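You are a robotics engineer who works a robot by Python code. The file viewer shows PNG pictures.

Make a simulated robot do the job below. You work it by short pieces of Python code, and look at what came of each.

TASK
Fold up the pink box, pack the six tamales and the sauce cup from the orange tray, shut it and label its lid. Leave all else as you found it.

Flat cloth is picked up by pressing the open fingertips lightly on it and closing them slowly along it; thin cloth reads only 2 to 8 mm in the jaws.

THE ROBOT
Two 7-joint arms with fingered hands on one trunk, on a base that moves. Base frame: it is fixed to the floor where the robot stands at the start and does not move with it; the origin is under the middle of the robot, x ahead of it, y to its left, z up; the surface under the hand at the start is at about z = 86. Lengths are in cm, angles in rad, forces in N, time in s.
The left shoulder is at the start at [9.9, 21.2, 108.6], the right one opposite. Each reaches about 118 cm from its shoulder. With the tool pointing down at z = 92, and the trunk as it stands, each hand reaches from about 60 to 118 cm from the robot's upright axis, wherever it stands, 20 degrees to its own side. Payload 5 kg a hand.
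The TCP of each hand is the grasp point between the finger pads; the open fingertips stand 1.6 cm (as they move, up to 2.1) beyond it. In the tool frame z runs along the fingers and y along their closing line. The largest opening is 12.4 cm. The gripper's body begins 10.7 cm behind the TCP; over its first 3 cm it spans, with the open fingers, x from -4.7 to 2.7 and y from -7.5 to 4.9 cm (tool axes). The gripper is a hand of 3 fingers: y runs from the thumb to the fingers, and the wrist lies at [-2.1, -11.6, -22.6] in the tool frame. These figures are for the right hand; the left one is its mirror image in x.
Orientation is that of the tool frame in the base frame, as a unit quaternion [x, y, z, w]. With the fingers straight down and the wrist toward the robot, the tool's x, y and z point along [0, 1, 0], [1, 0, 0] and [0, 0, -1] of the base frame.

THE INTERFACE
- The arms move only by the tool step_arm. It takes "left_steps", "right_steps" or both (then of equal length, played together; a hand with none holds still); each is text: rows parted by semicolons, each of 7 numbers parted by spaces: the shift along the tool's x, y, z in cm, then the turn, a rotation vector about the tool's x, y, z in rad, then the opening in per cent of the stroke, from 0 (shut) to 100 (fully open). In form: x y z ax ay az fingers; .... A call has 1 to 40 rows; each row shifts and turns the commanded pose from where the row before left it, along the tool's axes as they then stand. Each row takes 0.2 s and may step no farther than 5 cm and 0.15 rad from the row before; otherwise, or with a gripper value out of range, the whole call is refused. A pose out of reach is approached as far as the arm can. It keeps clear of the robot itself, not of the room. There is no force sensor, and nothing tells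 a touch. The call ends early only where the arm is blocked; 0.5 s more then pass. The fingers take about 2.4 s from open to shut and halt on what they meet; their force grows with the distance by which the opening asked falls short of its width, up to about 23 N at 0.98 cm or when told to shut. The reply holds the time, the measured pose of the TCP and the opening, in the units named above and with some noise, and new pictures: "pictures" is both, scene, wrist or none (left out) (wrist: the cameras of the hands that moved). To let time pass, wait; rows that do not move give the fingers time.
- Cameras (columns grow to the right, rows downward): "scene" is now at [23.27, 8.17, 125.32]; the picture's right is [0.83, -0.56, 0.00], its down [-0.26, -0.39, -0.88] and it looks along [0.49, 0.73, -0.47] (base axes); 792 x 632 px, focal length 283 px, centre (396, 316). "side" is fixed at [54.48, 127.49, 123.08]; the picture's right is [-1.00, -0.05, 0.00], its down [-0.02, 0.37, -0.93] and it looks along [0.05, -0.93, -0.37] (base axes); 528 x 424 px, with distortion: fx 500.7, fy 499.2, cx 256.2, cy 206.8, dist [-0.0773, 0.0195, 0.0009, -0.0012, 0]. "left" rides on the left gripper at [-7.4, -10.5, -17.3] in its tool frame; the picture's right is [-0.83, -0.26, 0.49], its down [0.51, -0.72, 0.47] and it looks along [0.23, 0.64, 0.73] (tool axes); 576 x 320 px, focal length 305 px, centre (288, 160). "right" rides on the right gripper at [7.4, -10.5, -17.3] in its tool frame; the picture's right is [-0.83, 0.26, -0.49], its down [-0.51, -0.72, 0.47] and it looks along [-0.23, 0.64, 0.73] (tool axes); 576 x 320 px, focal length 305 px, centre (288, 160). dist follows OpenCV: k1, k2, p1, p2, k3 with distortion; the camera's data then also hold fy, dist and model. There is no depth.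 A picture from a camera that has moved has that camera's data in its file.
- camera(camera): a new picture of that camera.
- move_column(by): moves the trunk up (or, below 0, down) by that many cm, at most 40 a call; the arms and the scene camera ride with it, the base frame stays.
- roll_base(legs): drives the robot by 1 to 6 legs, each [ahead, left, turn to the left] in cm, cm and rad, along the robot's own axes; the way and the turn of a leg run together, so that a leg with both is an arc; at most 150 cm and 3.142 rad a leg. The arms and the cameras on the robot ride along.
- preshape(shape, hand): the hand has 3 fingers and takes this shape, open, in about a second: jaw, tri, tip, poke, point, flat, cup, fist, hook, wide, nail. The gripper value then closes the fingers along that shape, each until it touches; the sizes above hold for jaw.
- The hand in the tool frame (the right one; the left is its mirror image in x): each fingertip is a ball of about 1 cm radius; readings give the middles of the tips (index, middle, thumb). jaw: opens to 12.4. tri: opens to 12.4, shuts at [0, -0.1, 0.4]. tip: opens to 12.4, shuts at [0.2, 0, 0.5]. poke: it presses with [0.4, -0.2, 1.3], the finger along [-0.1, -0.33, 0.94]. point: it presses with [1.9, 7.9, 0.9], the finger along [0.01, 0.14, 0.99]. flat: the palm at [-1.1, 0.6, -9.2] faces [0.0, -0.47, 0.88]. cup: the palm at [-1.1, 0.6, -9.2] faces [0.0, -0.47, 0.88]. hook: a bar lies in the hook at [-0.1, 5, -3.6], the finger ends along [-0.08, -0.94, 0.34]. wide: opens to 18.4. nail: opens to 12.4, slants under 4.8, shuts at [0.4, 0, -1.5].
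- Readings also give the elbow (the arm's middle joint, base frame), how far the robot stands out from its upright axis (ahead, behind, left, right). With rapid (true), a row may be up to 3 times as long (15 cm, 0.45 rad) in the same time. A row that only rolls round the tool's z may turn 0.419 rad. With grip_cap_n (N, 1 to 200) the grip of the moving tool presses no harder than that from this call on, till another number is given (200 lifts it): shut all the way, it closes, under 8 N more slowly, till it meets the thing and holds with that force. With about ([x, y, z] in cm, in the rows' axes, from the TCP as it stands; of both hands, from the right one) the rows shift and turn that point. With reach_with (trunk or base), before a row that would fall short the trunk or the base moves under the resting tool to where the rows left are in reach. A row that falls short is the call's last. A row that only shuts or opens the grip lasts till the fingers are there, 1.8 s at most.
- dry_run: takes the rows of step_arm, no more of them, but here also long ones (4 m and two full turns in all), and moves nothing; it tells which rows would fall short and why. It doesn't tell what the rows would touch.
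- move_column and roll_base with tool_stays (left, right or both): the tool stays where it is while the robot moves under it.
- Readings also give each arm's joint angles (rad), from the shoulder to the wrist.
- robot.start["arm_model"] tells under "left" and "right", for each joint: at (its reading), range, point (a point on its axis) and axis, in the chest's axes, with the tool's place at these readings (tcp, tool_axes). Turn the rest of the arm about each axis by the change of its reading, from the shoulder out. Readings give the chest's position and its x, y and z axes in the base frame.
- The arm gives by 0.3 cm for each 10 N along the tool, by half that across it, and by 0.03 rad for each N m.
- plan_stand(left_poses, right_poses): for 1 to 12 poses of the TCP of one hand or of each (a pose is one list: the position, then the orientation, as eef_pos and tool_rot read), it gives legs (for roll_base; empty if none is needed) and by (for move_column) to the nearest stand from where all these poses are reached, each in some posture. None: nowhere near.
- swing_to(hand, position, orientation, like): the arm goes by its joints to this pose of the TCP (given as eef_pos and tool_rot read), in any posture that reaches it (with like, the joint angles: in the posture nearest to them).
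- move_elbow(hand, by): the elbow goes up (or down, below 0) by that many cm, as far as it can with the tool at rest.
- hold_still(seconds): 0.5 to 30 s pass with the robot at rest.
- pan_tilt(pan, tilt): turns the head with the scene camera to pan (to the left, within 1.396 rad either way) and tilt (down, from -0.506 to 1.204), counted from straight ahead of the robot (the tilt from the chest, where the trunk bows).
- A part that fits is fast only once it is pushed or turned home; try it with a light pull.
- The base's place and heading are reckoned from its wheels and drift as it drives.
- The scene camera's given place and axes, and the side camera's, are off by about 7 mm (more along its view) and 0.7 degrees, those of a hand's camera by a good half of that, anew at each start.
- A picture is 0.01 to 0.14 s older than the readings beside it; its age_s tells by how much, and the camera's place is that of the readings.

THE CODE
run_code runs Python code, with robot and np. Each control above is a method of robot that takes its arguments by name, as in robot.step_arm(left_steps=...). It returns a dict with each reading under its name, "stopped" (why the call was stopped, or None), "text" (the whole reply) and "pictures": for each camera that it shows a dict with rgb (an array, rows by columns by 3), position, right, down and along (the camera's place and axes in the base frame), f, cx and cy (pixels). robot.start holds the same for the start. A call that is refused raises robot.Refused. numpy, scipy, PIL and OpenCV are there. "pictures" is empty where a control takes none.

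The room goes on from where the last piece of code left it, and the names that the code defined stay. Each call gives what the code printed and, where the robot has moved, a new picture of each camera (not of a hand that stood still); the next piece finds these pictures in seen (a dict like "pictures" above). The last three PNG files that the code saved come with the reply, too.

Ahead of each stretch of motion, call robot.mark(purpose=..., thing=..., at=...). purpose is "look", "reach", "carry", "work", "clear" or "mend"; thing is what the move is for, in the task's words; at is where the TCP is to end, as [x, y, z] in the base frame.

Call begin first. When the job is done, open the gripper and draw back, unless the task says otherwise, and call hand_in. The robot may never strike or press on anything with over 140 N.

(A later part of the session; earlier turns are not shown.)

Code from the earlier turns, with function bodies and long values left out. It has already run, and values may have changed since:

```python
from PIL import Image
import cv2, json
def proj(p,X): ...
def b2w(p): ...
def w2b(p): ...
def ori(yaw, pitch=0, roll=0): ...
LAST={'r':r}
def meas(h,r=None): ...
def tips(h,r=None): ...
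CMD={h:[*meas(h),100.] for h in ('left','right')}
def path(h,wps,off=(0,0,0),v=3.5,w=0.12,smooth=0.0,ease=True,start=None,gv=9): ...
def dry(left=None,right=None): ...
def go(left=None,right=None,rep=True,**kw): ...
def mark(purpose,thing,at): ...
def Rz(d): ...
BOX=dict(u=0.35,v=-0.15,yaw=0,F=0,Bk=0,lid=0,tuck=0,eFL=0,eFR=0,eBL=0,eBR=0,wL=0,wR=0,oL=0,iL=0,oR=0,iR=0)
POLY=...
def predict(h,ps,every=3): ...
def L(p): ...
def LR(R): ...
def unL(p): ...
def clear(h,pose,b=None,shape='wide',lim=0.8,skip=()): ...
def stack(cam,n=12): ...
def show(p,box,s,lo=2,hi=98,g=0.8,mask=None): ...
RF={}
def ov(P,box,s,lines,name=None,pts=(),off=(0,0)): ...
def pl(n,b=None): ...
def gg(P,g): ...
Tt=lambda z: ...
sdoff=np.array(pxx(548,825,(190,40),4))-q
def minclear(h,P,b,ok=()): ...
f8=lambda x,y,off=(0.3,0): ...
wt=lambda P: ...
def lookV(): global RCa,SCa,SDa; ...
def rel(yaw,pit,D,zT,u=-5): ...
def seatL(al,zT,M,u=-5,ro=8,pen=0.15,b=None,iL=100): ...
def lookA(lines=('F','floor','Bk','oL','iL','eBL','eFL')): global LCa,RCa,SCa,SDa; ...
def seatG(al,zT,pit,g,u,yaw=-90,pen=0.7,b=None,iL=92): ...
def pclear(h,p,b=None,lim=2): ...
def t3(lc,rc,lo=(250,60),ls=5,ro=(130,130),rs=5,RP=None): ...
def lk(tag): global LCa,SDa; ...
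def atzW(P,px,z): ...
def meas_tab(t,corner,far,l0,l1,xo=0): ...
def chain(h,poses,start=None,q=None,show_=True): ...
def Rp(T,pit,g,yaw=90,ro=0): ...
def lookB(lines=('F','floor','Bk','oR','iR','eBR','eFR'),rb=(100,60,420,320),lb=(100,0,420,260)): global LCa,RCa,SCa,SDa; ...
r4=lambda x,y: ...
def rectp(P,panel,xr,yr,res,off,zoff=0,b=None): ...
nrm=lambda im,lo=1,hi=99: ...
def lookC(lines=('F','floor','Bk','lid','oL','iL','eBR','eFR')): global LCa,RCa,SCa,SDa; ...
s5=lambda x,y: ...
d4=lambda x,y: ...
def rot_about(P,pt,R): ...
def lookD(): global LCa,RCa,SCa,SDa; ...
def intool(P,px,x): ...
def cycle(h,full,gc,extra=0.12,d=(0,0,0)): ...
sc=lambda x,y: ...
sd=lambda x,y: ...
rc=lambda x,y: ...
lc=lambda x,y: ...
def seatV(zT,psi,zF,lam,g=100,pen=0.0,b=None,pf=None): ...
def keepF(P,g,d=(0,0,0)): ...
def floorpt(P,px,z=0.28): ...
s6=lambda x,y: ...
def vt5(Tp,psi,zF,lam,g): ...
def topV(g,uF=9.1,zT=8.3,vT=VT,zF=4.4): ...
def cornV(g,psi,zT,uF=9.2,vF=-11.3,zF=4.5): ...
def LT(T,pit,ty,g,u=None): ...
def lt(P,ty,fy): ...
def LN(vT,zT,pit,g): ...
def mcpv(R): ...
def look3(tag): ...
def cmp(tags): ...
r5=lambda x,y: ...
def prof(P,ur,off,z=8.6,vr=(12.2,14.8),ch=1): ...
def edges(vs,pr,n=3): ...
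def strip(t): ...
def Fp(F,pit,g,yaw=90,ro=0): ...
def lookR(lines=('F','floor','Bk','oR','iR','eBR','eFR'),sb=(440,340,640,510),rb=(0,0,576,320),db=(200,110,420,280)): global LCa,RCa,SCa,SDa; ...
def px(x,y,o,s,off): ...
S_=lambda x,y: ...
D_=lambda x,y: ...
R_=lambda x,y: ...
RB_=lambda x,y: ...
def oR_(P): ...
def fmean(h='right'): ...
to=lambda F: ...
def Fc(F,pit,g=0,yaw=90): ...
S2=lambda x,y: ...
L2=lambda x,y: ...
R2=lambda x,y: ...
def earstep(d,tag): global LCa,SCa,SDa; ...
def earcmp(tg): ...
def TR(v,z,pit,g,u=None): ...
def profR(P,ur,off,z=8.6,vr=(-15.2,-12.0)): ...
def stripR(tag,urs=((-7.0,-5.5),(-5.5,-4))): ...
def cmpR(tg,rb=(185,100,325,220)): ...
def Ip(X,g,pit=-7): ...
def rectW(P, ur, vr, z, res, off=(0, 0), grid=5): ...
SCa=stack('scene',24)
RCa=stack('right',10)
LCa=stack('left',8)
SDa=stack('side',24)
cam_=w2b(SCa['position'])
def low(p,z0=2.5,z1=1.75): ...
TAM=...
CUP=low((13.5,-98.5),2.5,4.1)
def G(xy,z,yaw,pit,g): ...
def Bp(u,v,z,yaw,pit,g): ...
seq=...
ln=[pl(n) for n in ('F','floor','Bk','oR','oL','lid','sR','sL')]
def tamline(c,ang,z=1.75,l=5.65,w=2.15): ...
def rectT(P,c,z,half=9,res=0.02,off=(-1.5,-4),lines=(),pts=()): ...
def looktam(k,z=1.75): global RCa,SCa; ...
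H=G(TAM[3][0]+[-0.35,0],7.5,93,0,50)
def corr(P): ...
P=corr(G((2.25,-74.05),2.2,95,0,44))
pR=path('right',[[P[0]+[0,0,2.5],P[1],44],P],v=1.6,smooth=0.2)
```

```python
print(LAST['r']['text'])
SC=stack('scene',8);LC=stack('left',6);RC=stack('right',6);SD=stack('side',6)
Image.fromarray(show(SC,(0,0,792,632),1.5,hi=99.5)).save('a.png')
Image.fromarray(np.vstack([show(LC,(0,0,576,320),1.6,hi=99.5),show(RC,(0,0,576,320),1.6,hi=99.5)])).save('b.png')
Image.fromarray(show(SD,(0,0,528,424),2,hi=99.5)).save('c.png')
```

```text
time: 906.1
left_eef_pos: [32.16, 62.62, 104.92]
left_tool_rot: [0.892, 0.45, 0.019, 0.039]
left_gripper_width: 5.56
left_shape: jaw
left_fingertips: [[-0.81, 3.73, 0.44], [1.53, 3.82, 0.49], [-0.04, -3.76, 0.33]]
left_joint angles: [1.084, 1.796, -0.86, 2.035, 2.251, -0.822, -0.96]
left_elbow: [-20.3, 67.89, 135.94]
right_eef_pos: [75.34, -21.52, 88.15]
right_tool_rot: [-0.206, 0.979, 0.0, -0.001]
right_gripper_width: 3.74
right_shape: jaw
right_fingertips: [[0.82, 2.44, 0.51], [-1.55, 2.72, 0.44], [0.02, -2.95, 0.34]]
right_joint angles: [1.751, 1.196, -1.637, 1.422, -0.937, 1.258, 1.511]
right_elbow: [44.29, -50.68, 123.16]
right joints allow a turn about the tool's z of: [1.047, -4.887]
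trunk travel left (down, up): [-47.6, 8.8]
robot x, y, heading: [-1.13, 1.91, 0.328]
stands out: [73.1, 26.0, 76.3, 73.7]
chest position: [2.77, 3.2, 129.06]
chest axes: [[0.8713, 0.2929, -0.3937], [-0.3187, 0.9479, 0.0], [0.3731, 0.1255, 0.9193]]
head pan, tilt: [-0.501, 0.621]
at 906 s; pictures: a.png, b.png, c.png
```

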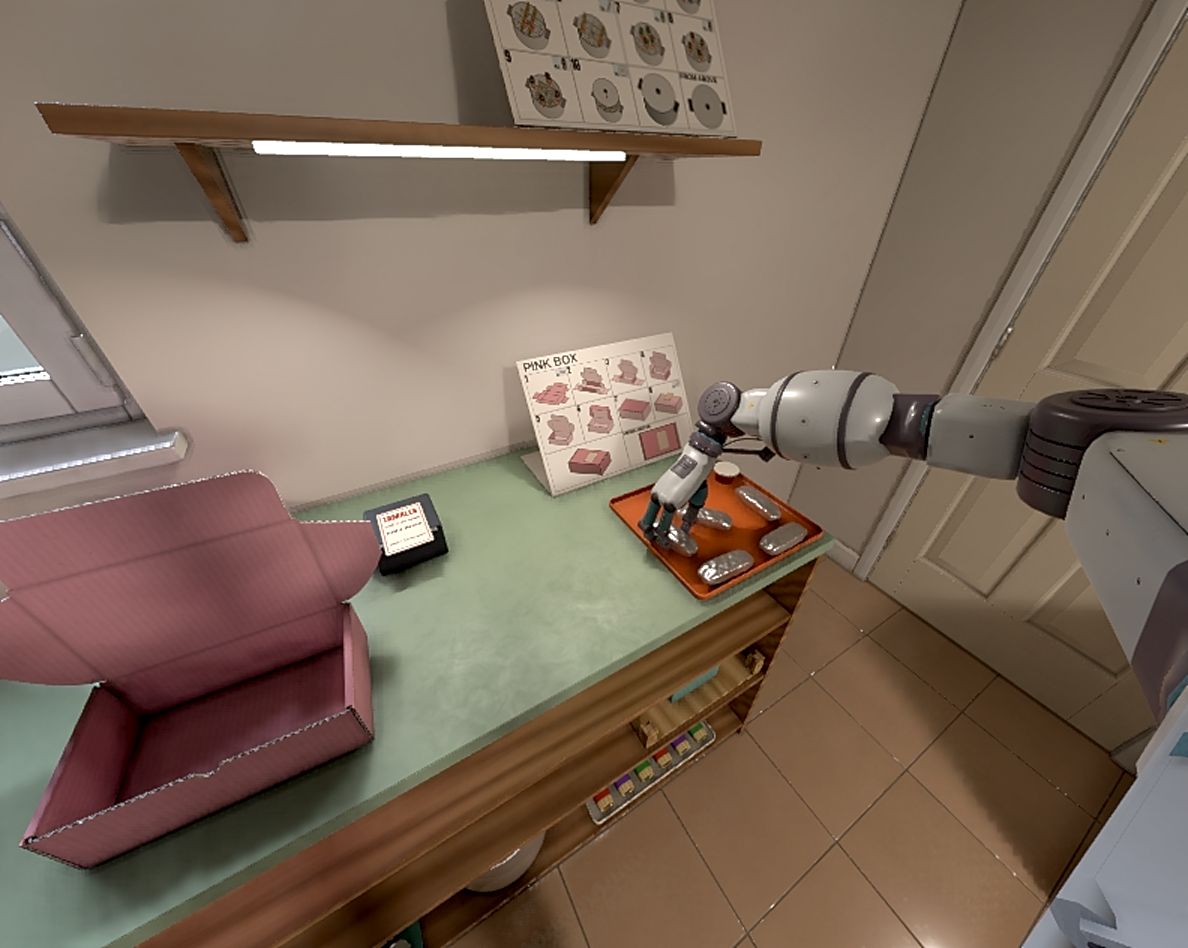

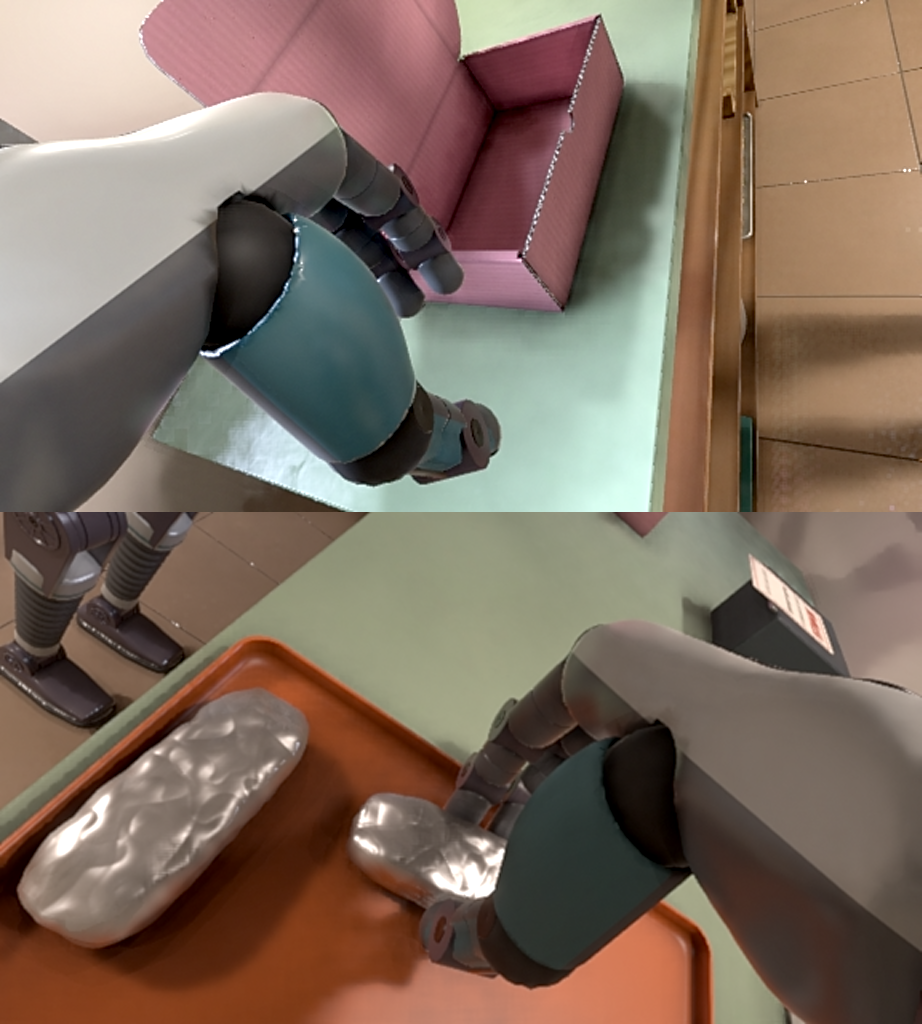

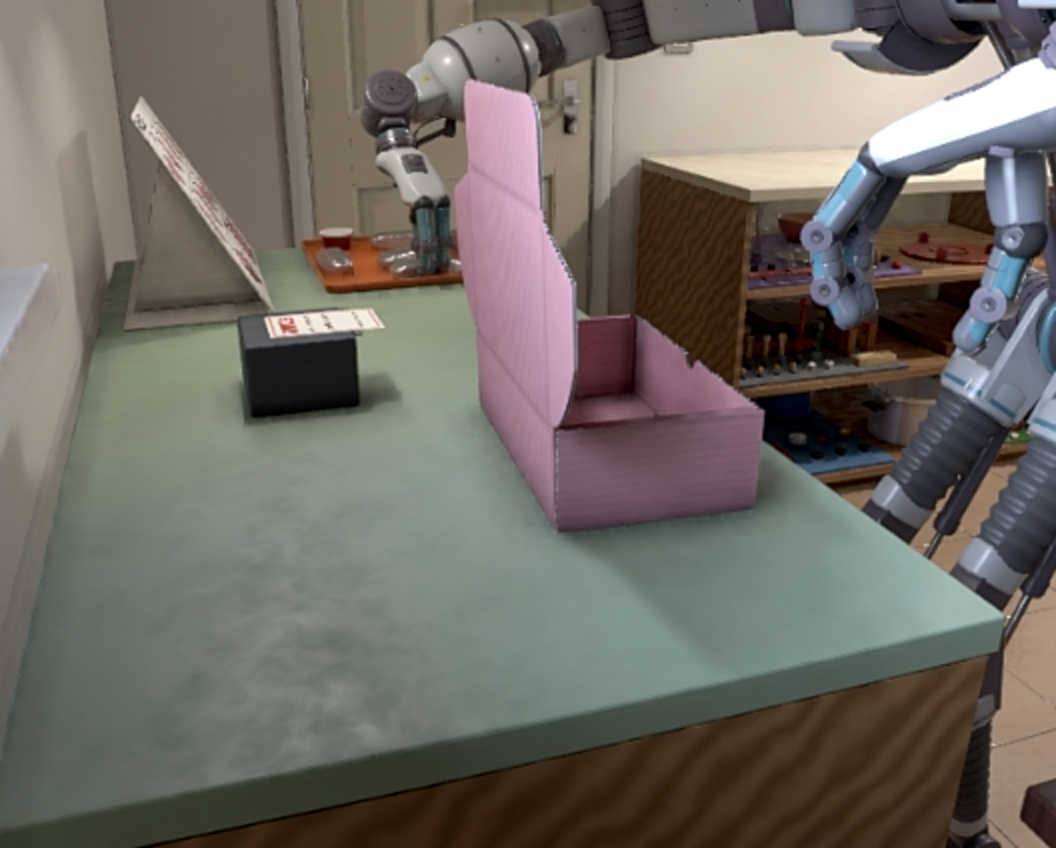

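```python
SC=stack('scene',30)
Image.fromarray(show(SC,(335,215,475,335),8,hi=99.5)).save('a.png')
print(BOX)
print({k:np.round(v,1).tolist() for k,v in POLY.items()}.keys())
for P in [Bp(0.6,8.3,3.5,90,35,0),Bp(0.6,8.0,3.2,90,30,0),Bp(0.6,7.5,3.0,90,25,0),Bp(0.6,-8.3,3.5,90,-25,0),Bp(0.6,-8.3,3.5,90,-35,0)]:
    for g in (30,40):
        print(g,clear('right',[P[0],P[1],g],BOX,shape='jaw',lim=1.2))
```

```text
{'u': np.float64(0.43878882182797635), 'v': np.float64(-5.326875500461255), 'yaw': np.float64(-1.4830105856754532), 'F': 90, 'Bk': 90, 'lid': 0, 'tuck': 0, 'eFL': 86, 'eFR': 90, 'eBL': 86, 'eBR': 90, 'wL': 0, 'wR': 0, 'oL': 90, 'iL': 180, 'oR': 90, 'iR': 180, 'roll': 0, 'pit': 0, 'z': 0}
dict_keys(['floor', 'F', 'Bk', 'lid', 'tuck', 'eBL', 'eFL', 'wL', 'oL', 'sL', 'iL', 'eBR', 'eFR', 'wR', 'oR', 'sR', 'iR'])
30 {'f0-sL': 0.57, 'f0-iL': 0.45, 'f1-sL': 0.57, 'f1-iL': 0.45, 'th1-floor': 1.12, 'th2-floor': 0.19, 'th2-table': 0.48}
40 {'f0-sL': 0.31, 'f0-iL': 0.18, 'f0-oL': 1.02, 'f1-sL': 0.31, 'f1-iL': 0.18, 'f1-oL': 1.02, 'th1-floor': 0.92, 'th2-floor': -0.16, 'th2-table': 0.13}
30 {'f0-oL': 0.97, 'f0-sL': 0.27, 'f0-iL': 0.16, 'f1-oL': 0.97, 'f1-sL': 0.27, 'f1-iL': 0.16, 'th1-floor': 1.17, 'th2-floor': 0.09, 'th2-table': 0.38}
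40 {'f0-oL': 0.75, 'f0-sL': 0.03, 'f0-iL': -0.07, 'f1-oL': 0.75, 'f1-sL': 0.03, 'f1-iL': -0.07, 'f1-eBL': 1.06, 'th1-floor': 1.02, 'th2-floor': -0.22, 'th2-table': 0.07}
30 {'f0-oL': 0.8, 'f0-sL': 0.08, 'f0-iL': -0.03, 'f1-eBL': 1.2, 'f1-oL': 0.8, 'f1-sL': 0.08, 'f1-iL': -0.03, 'th2-floor': 0.1, 'th2-table': 0.39}
40 {'f0-oL': 0.56, 'f0-sL': -0.14, 'f0-iL': -0.2, 'f1-eBL': 0.99, 'f1-oL': 0.56, 'f1-sL': -0.14, 'f1-iL': -0.2, 'th2-floor': -0.16, 'th2-table': 0.13}
30 {'f0-floor': 0.55, 'f0-table': 0.84, 'f1-floor': 0.55, 'f1-table': 0.84, 'th0-sR': 1.02, 'th0-iR': 0.98, 'th1-eBR': 1.0, 'th1-sR': 0.86, 'th1-iR': 0.45, 'th2-eBR': 1.17, 'th2-iR': 0.62}
40 {'f0-floor': 0.29, 'f0-table': 0.58, 'f1-floor': 0.29, 'f1-table': 0.58, 'th0-sR': 0.89, 'th0-iR': 0.88, 'th1-eBR': 0.64, 'th1-eFR': 1.05, 'th1-oR': 0.93, 'th1-sR': 0.47, 'th1-iR': 0.08, 'th2-eBR': 0.62, 'th2-eFR': 1.07, 'th2-oR': 0.91, 'th2-sR': 1.05, 'th2-iR': 0.06}
30 {'f0-floor': 0.17, 'f0-table': 0.46, 'f1-floor': 0.17, 'f1-table': 0.46, 'th1-iR': 1.03, 'th2-iR': 0.82}
40 {'f0-floor': -0.18, 'f0-table': 0.11, 'f1-floor': -0.18, 'f1-table': 0.11, 'th1-sR': 1.06, 'th1-iR': 0.71, 'th2-eBR': 0.87, 'th2-oR': 1.16, 'th2-iR': 0.31}
at 906 s; pictures: a.png
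```

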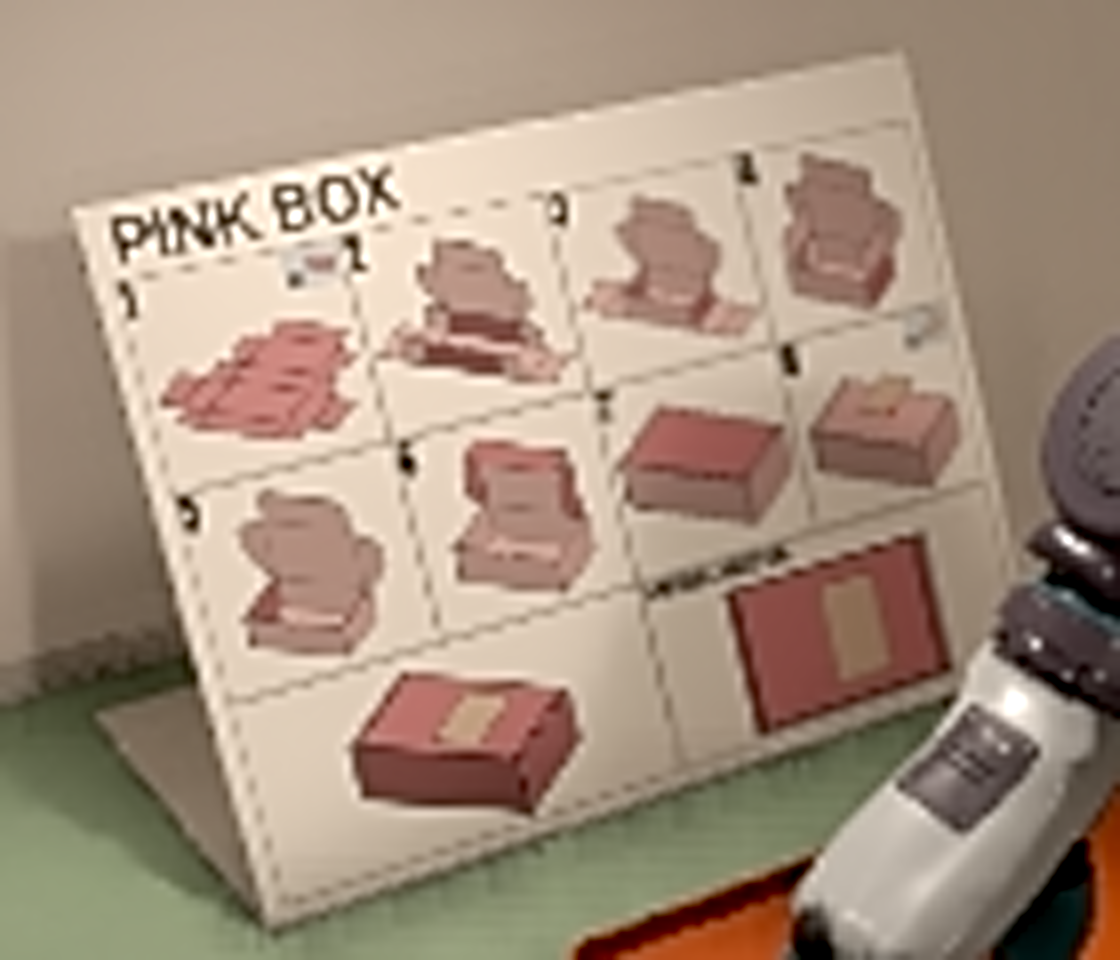

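```python
p0=CMD['right'][0]
H=Bp(0.3,4.0,12.5,90,32,0)
wps=[[p0+[0,0.5,6],CMD['right'][1],0],[np.array([0.5,-62,14.5]),ori(92,3),0],Bp(0.0,-12,15,90,20,0),Bp(0.3,0.5,14.8,90,30,0),H]
ps=path('right',wps,v=4.2,smooth=1.2)
print(len(ps));predict('right',ps);dry(right=ps)
print([minclear('right',[P[0],P[1],30],BOX) for P in ps[-12:]])
print(chain('right',[H,Bp(0.6,8.3,3.6,90,35,0)]))
print([ (round(z,1),minclear('right',Bp(0.5,v,z,90,pt,30),BOX)) for v,z,pt in [(4,12.5,32),(5.5,10,33),(6.5,8,34),(7.4,6,35),(8.3,3.7,35)]])
```

```text
22
0 [  2.1 -73.8   3.3] [ 1.76  1.2  -1.63  1.44 -0.94  1.26  1.53] e 0.00 m 0.74 bulb,elb,wr [ -8. -88.  30.] [-37. -92.  38.] [  5. -85.  26.]
3 [  1.4 -68.   10.9] [ 1.85  1.23 -1.6   1.6  -0.95  1.26  1.72] e 0.00 m 0.74 bulb,elb,wr [ -9. -85.  35.] [-38. -92.  40.] [  4. -80.  33.]
6 [  0.5 -57.   14.3] [ 1.88  1.18 -1.59  1.77 -0.95  1.14  1.94] e 0.00 m 0.75 bulb,elb,wr [ -9. -78.  37.] [-36. -92.  40.] [  3. -70.  36.]
9 [  0.4 -45.   14.7] [ 1.87  1.07 -1.59  1.86 -0.97  0.96  2.1 ] e 0.00 m 0.66 bulb,elb,wr [ -7. -70.  36.] [-31. -89.  39.] [  3. -60.  35.]
12 [  0.3 -33.   14.8] [ 1.86  0.91 -1.61  1.89 -1.03  0.78  2.25] e 0.00 m 0.62 bulb,elb,wr [ -5. -61.  35.] [-25. -84.  39.] [  2. -50.  34.]
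15 [  0.2 -20.9  14.9] [ 1.87  0.73 -1.64  1.88 -1.11  0.61  2.41] e 0.00 m 0.59 bulb,elb,wr [ -4. -52.  34.] [-19. -78.  38.] [  2. -39.  33.]
18 [ 0.5 -9.  14.5] [ 1.8   0.54 -1.62  1.79 -1.13  0.45  2.44] e 0.00 m 0.56 bulb,elb,wr [ -2. -43.  31.] [-15. -70.  35.] [  2. -30.  29.]
21 [ 0.8 -1.3 12.5] [ 1.71  0.41 -1.58  1.69 -1.13  0.37  2.38] e 0.00 m 0.62 bulb,elb,wr [ -1. -37.  27.] [-13. -64.  30.] [  2. -23.  25.]
right 22 every row is in reach
right fingertips at the last pose, as now bent (base frame): [[48.9, 49.0, 99.4], [51.1, 49.9, 99.7], [51.1, 44.7, 96.7]]
[(4, None), (4, None), (4, None), (4, None), (4, None), (4, None), (3.97, 'th2-sR'), (3.88, 'palm-tuck'), (3.52, 'palm-tuck'), (2.88, 'wrist-tuck'), (2.62, 'wrist-lid'), (2.5, 'wrist-lid')]
[(np.float64(0.7), np.float64(0.0), [1.77, 0.4, -1.66, 1.69, -0.99, 0.32, 2.29], [[-1.0, -37.0, 28.0], [-12.0, -64.0, 33.0], [2.0, -23.0, 25.0]]), (np.float64(0.71), np.float64(0.0), [1.54, 0.31, -1.56, 1.53, -0.98, 0.35, 2.08], [[-2.0, -33.0, 17.0], [-14.0, -60.0, 23.0], [3.0, -20.0, 15.0]])]
[(12.5, (2.3, 'wrist-lid')), (10, (1.87, 'wrist-wR')), (8, (1.86, 'wrist-wR')), (6, (1.73, 'f0-iL')), (3.7, (0.39, 'th2-floor'))]
at 906 s; pictures: scene, side
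```

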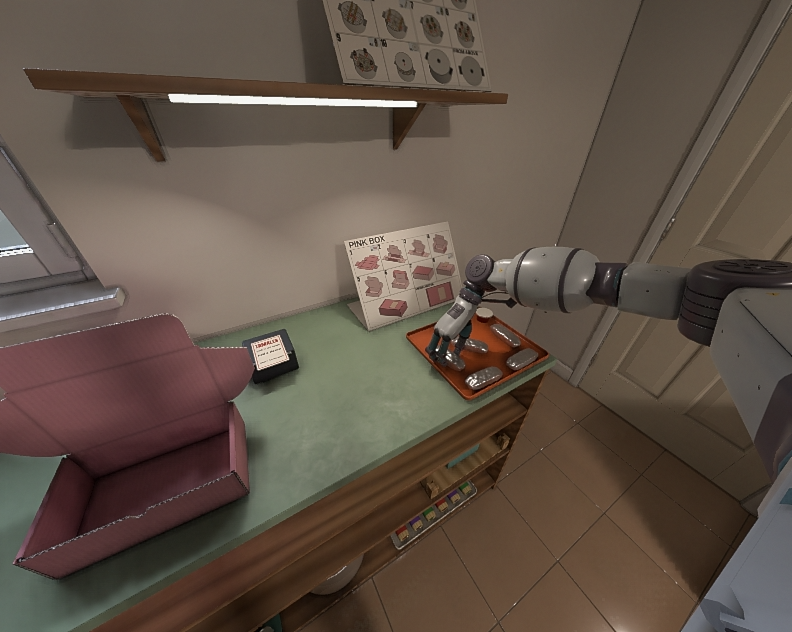

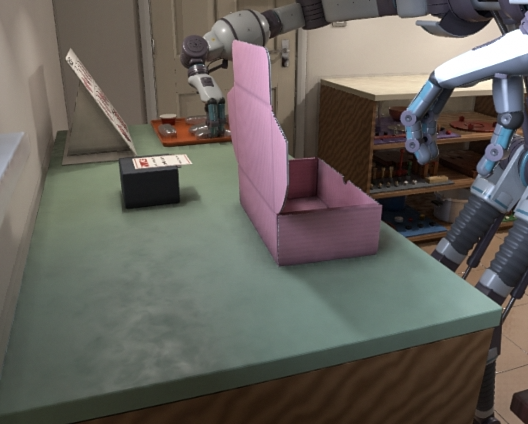

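```python
mark('carry','tamale',Bp(0.6,8.3,3.6,90,35,0)[0])
go(right=ps)
def lookB(lines=('F','floor','Bk','iR','iL','lid'),ex=()):
    global SCa,SDa,LCa,RCa
    SCa=stack('scene',8);SDa=stack('side',8);LCa=stack('left',8);RCa=stack('right',8)
    tp=[unL(t) for t in list(tips('right'))]
    ln=[pl(n) for n in lines]+list(ex)
    a=ov(SCa,(0,300,330,600),2.6,ln,off=(0.3,0),pts=tp);b=ov(SDa,(200,80,420,280),3.9,ln,off=sdoff,pts=tp)
    Image.fromarray(np.hstack([a[:780],b[:780]])).save('a.png')
    ov(LCa,(170,0,450,220),4,ln,name='b.png',off=(-9,-10),pts=tp)
    ov(RCa,(0,0,576,320),2,ln,name='c.png',off=(-1.5,-4),pts=tp)
    print('R',[t.round(2).tolist() for t in tp],LAST['r']['right_gripper_width'],LAST['r']['right_fingertips'],LAST['r']['right_joint angles'])
lookB()
```

```text
right tcp [ 0.85 -1.39 12.73] err [ 0.   -0.05  0.23] rot err [0.15 0.26 0.39] w 3.66 elbow [-14. -64.  31.] q [ 1.7   0.41 -1.57  1.68 -1.1   0.39  2.35]
   tips [[0.07, 0.96, 13.6], [2.49, 1.04, 13.83], [0.77, -3.7, 10.87]]
R [[-0.53, 6.28, 13.6], [1.88, 6.42, 13.83], [0.29, 1.63, 10.87]] 3.66 [[0.82, 2.44, 0.51], [-1.59, 2.67, 0.37], [0.02, -2.95, 0.34]] [1.695, 0.407, -1.574, 1.679, -1.103, 0.386, 2.353]
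at 911 s; pictures: scene, right, side, a.png, b.png, c.png
```

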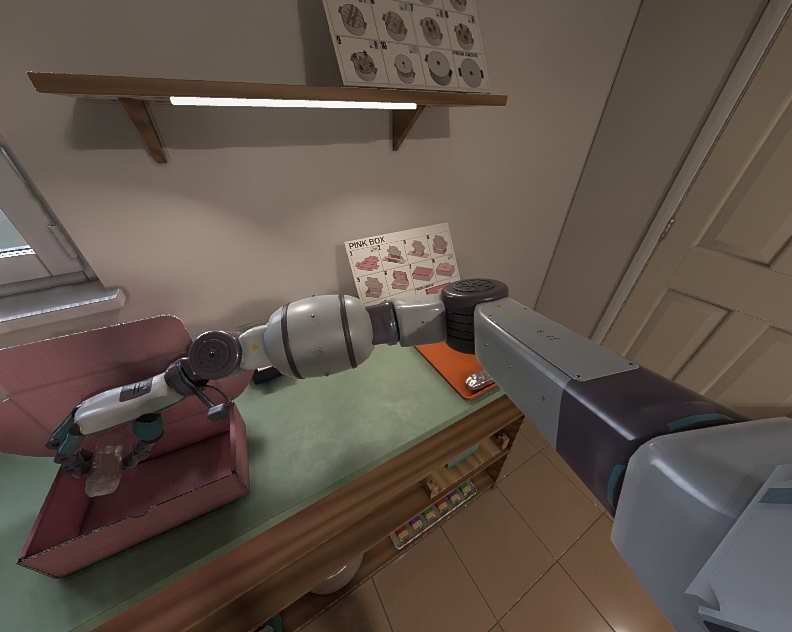

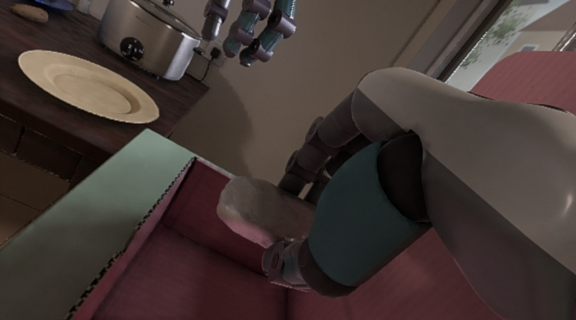

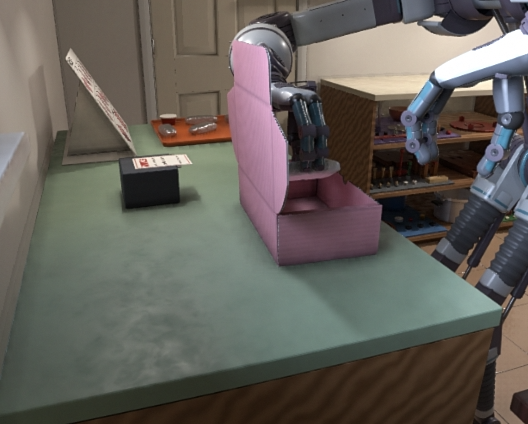

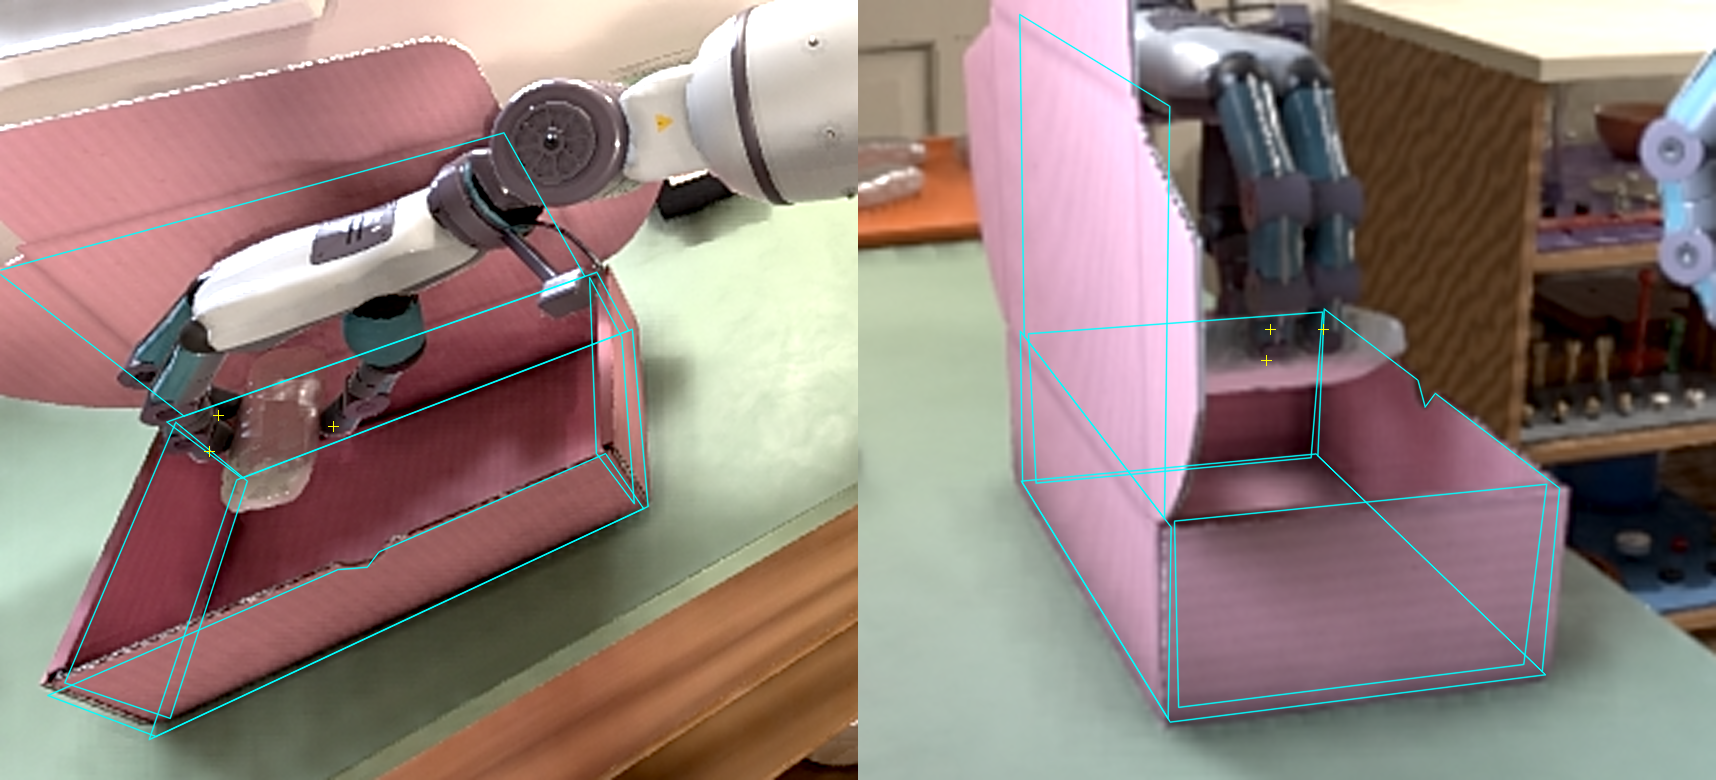

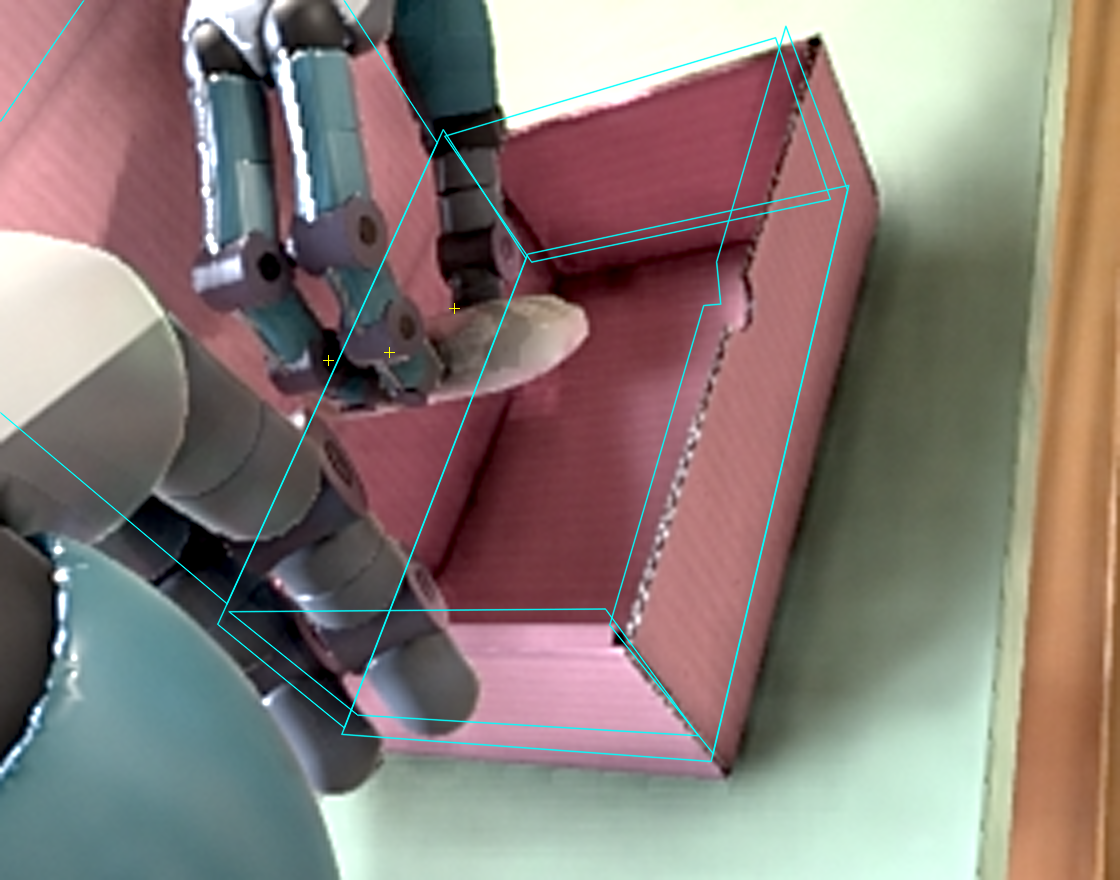

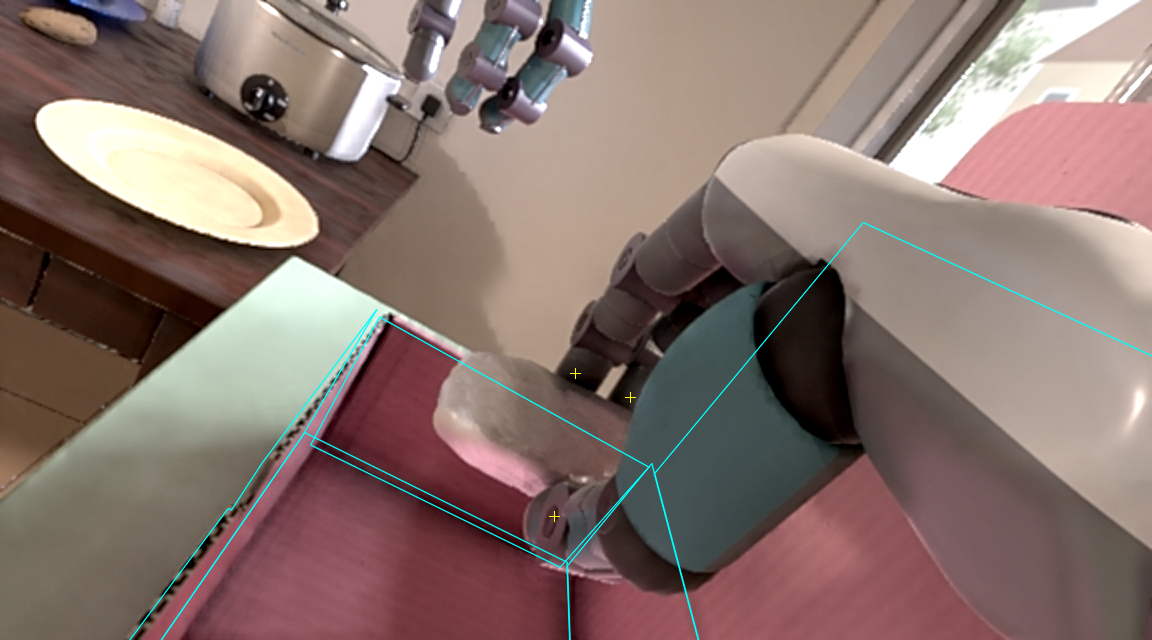

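```python
T1=Bp(0.5,8.4,3.35,90,35,0)
ps=path('right',[Bp(0.5,6.3,8.5,90,34,0),Bp(0.5,7.7,5.5,90,35,0),T1],v=2.0,smooth=0.5)
go(right=ps,rep=False)
print(unL(meas('right')[0]),[unL(t).round(2) for t in tips('right')])
P=CMD['right']
go(right=[[P[0]+[0,0,0.1],P[1],34],[P[0]+[0,0,0.25],P[1],38],[P[0]+[0,0,0.4],P[1],42],[P[0]+[0,0,0.4],P[1],42]])
lookB()
```

```text
[0.38 8.18 3.54] [array([-0.42, 10.53,  4.6 ]), array([ 1.97, 10.58,  4.77]), array([0.22, 5.83, 1.56])]
right tcp [1.13 2.89 4.06] err [-0.03 -0.17  0.31] rot err [ 0.06 -0.1  -0.32] w 5.35 elbow [-15. -60.  22.] q [ 1.5   0.3  -1.51  1.53 -1.08  0.37  2.15]
   tips [[0.4, 6.07, 5.7], [2.82, 5.83, 5.72], [0.88, -0.07, 1.65]]
R [[-0.33, 11.4, 5.7], [2.09, 11.21, 5.72], [0.3, 5.27, 1.65]] 5.35 [[0.82, 3.53, 0.47], [-1.6, 3.4, 0.36], [0.16, -3.81, 0.27]] [1.504, 0.305, -1.515, 1.531, -1.077, 0.37, 2.145]
at 915 s; pictures: scene, right, side, a.png, b.png, c.png
```

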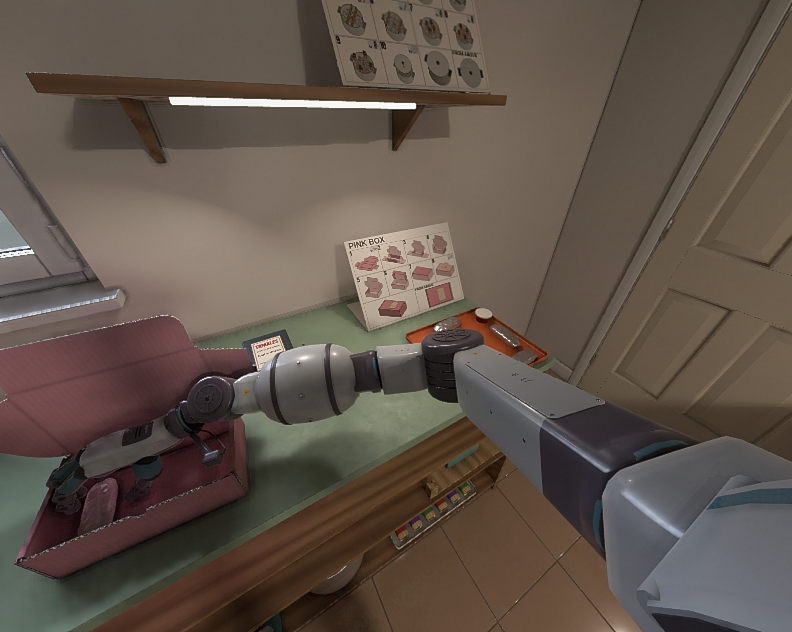

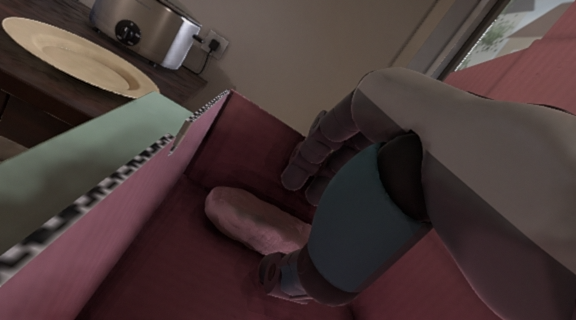

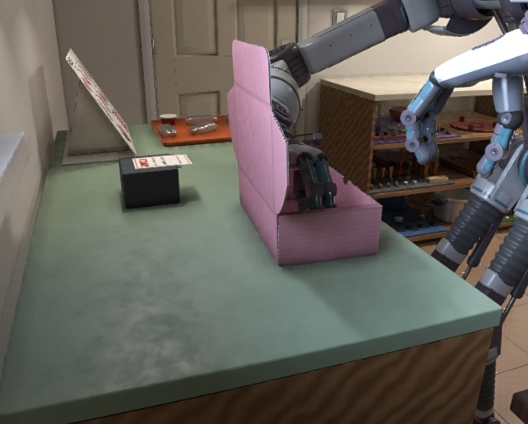

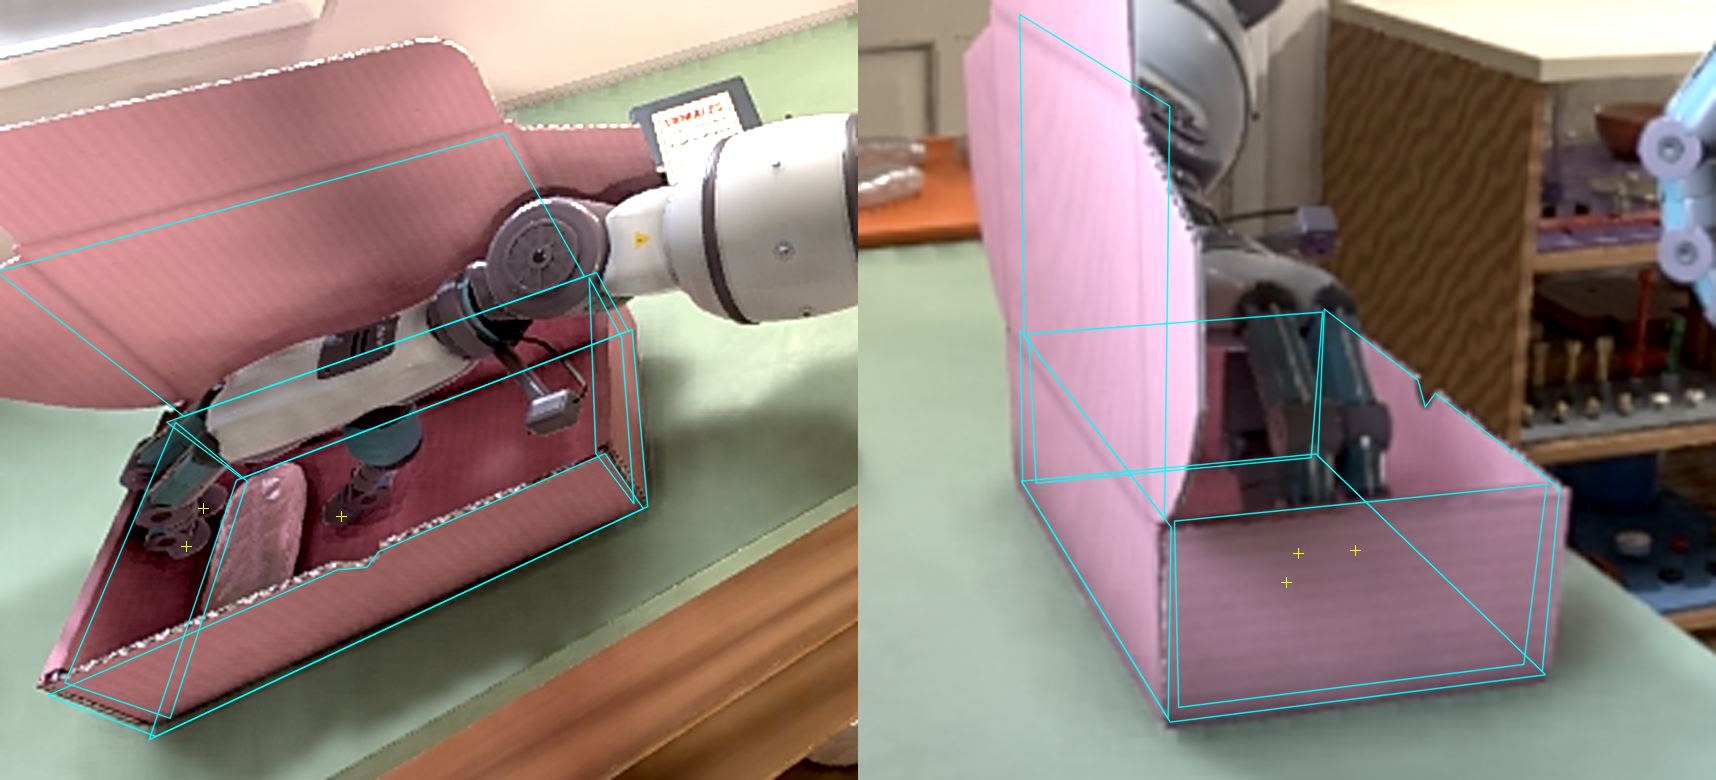

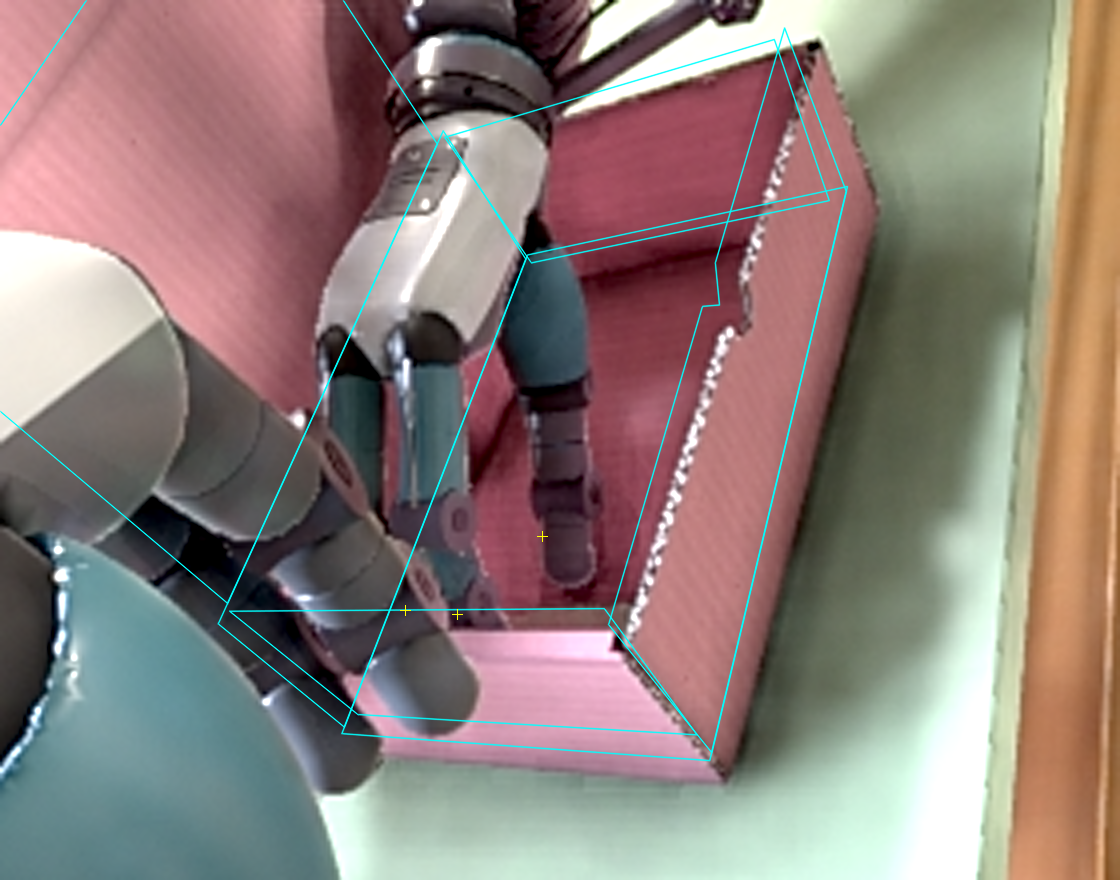

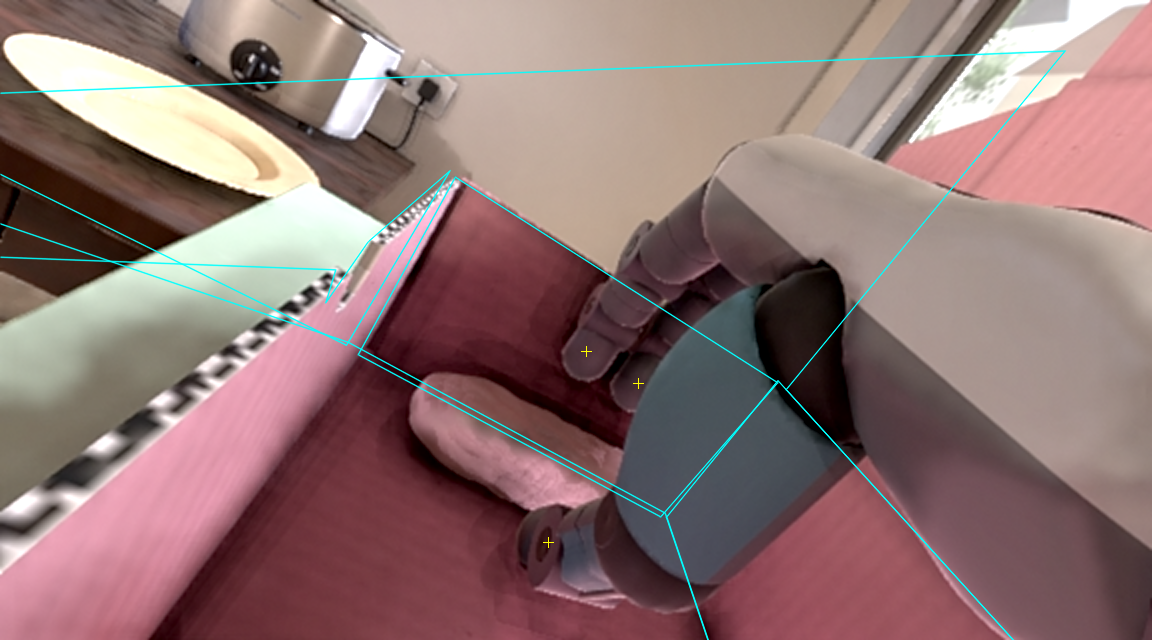

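```python
def ell3(c,ang,hl=5.65,hw=2.15,hh=1.45,n=24):
    # superellipsoid surface points
    pts=[]
    for a in np.linspace(-1,1,41):
        s=(1-abs(a)**4)**(0.37)
        for t in np.linspace(0,2*np.pi,n,endpoint=False):
            pts.append([a*hl,s*hw*np.sign(np.cos(t))*abs(np.cos(t))**0.85,s*hh*np.sign(np.sin(t))*abs(np.sin(t))**0.85])
    return np.array(pts)@Rz(ang).T+np.array(c)
def silh(P,Xw,box,s,off):
    q=np.array([(proj(P,b2w(X))+np.array(off)-np.array(box[:2])+0.5)*s-0.5 for X in Xw]).astype(np.float32)
    return cv2.convexHull(q)[:,0]
def ovT(P,box,s,tams,off,lines=()):
    im=ov(P,box,s,list(lines),off=off)
    for t in tams:
        hq=silh(P,[L(X) for X in ell3(t[:3],t[3])],box,s,off);cv2.polylines(im,[(hq*8).astype(np.int32)],True,(0,255,0),1,cv2.LINE_AA,3)
    return im
BOX['v']+=0.25
tm=[(0.7,9.6,1.72,0)]
Image.fromarray(ovT(RCa,(160,60,400,320),4,tm,(-1.5,-4),[pl('iL')])).save('a.png')
Image.fromarray(ovT(SCa,(0,430,200,590),6,tm,(0.3,0),[pl('iL'),pl('F')])).save('b.png')
```

```text
at 915 s; pictures: a.png, b.png
```

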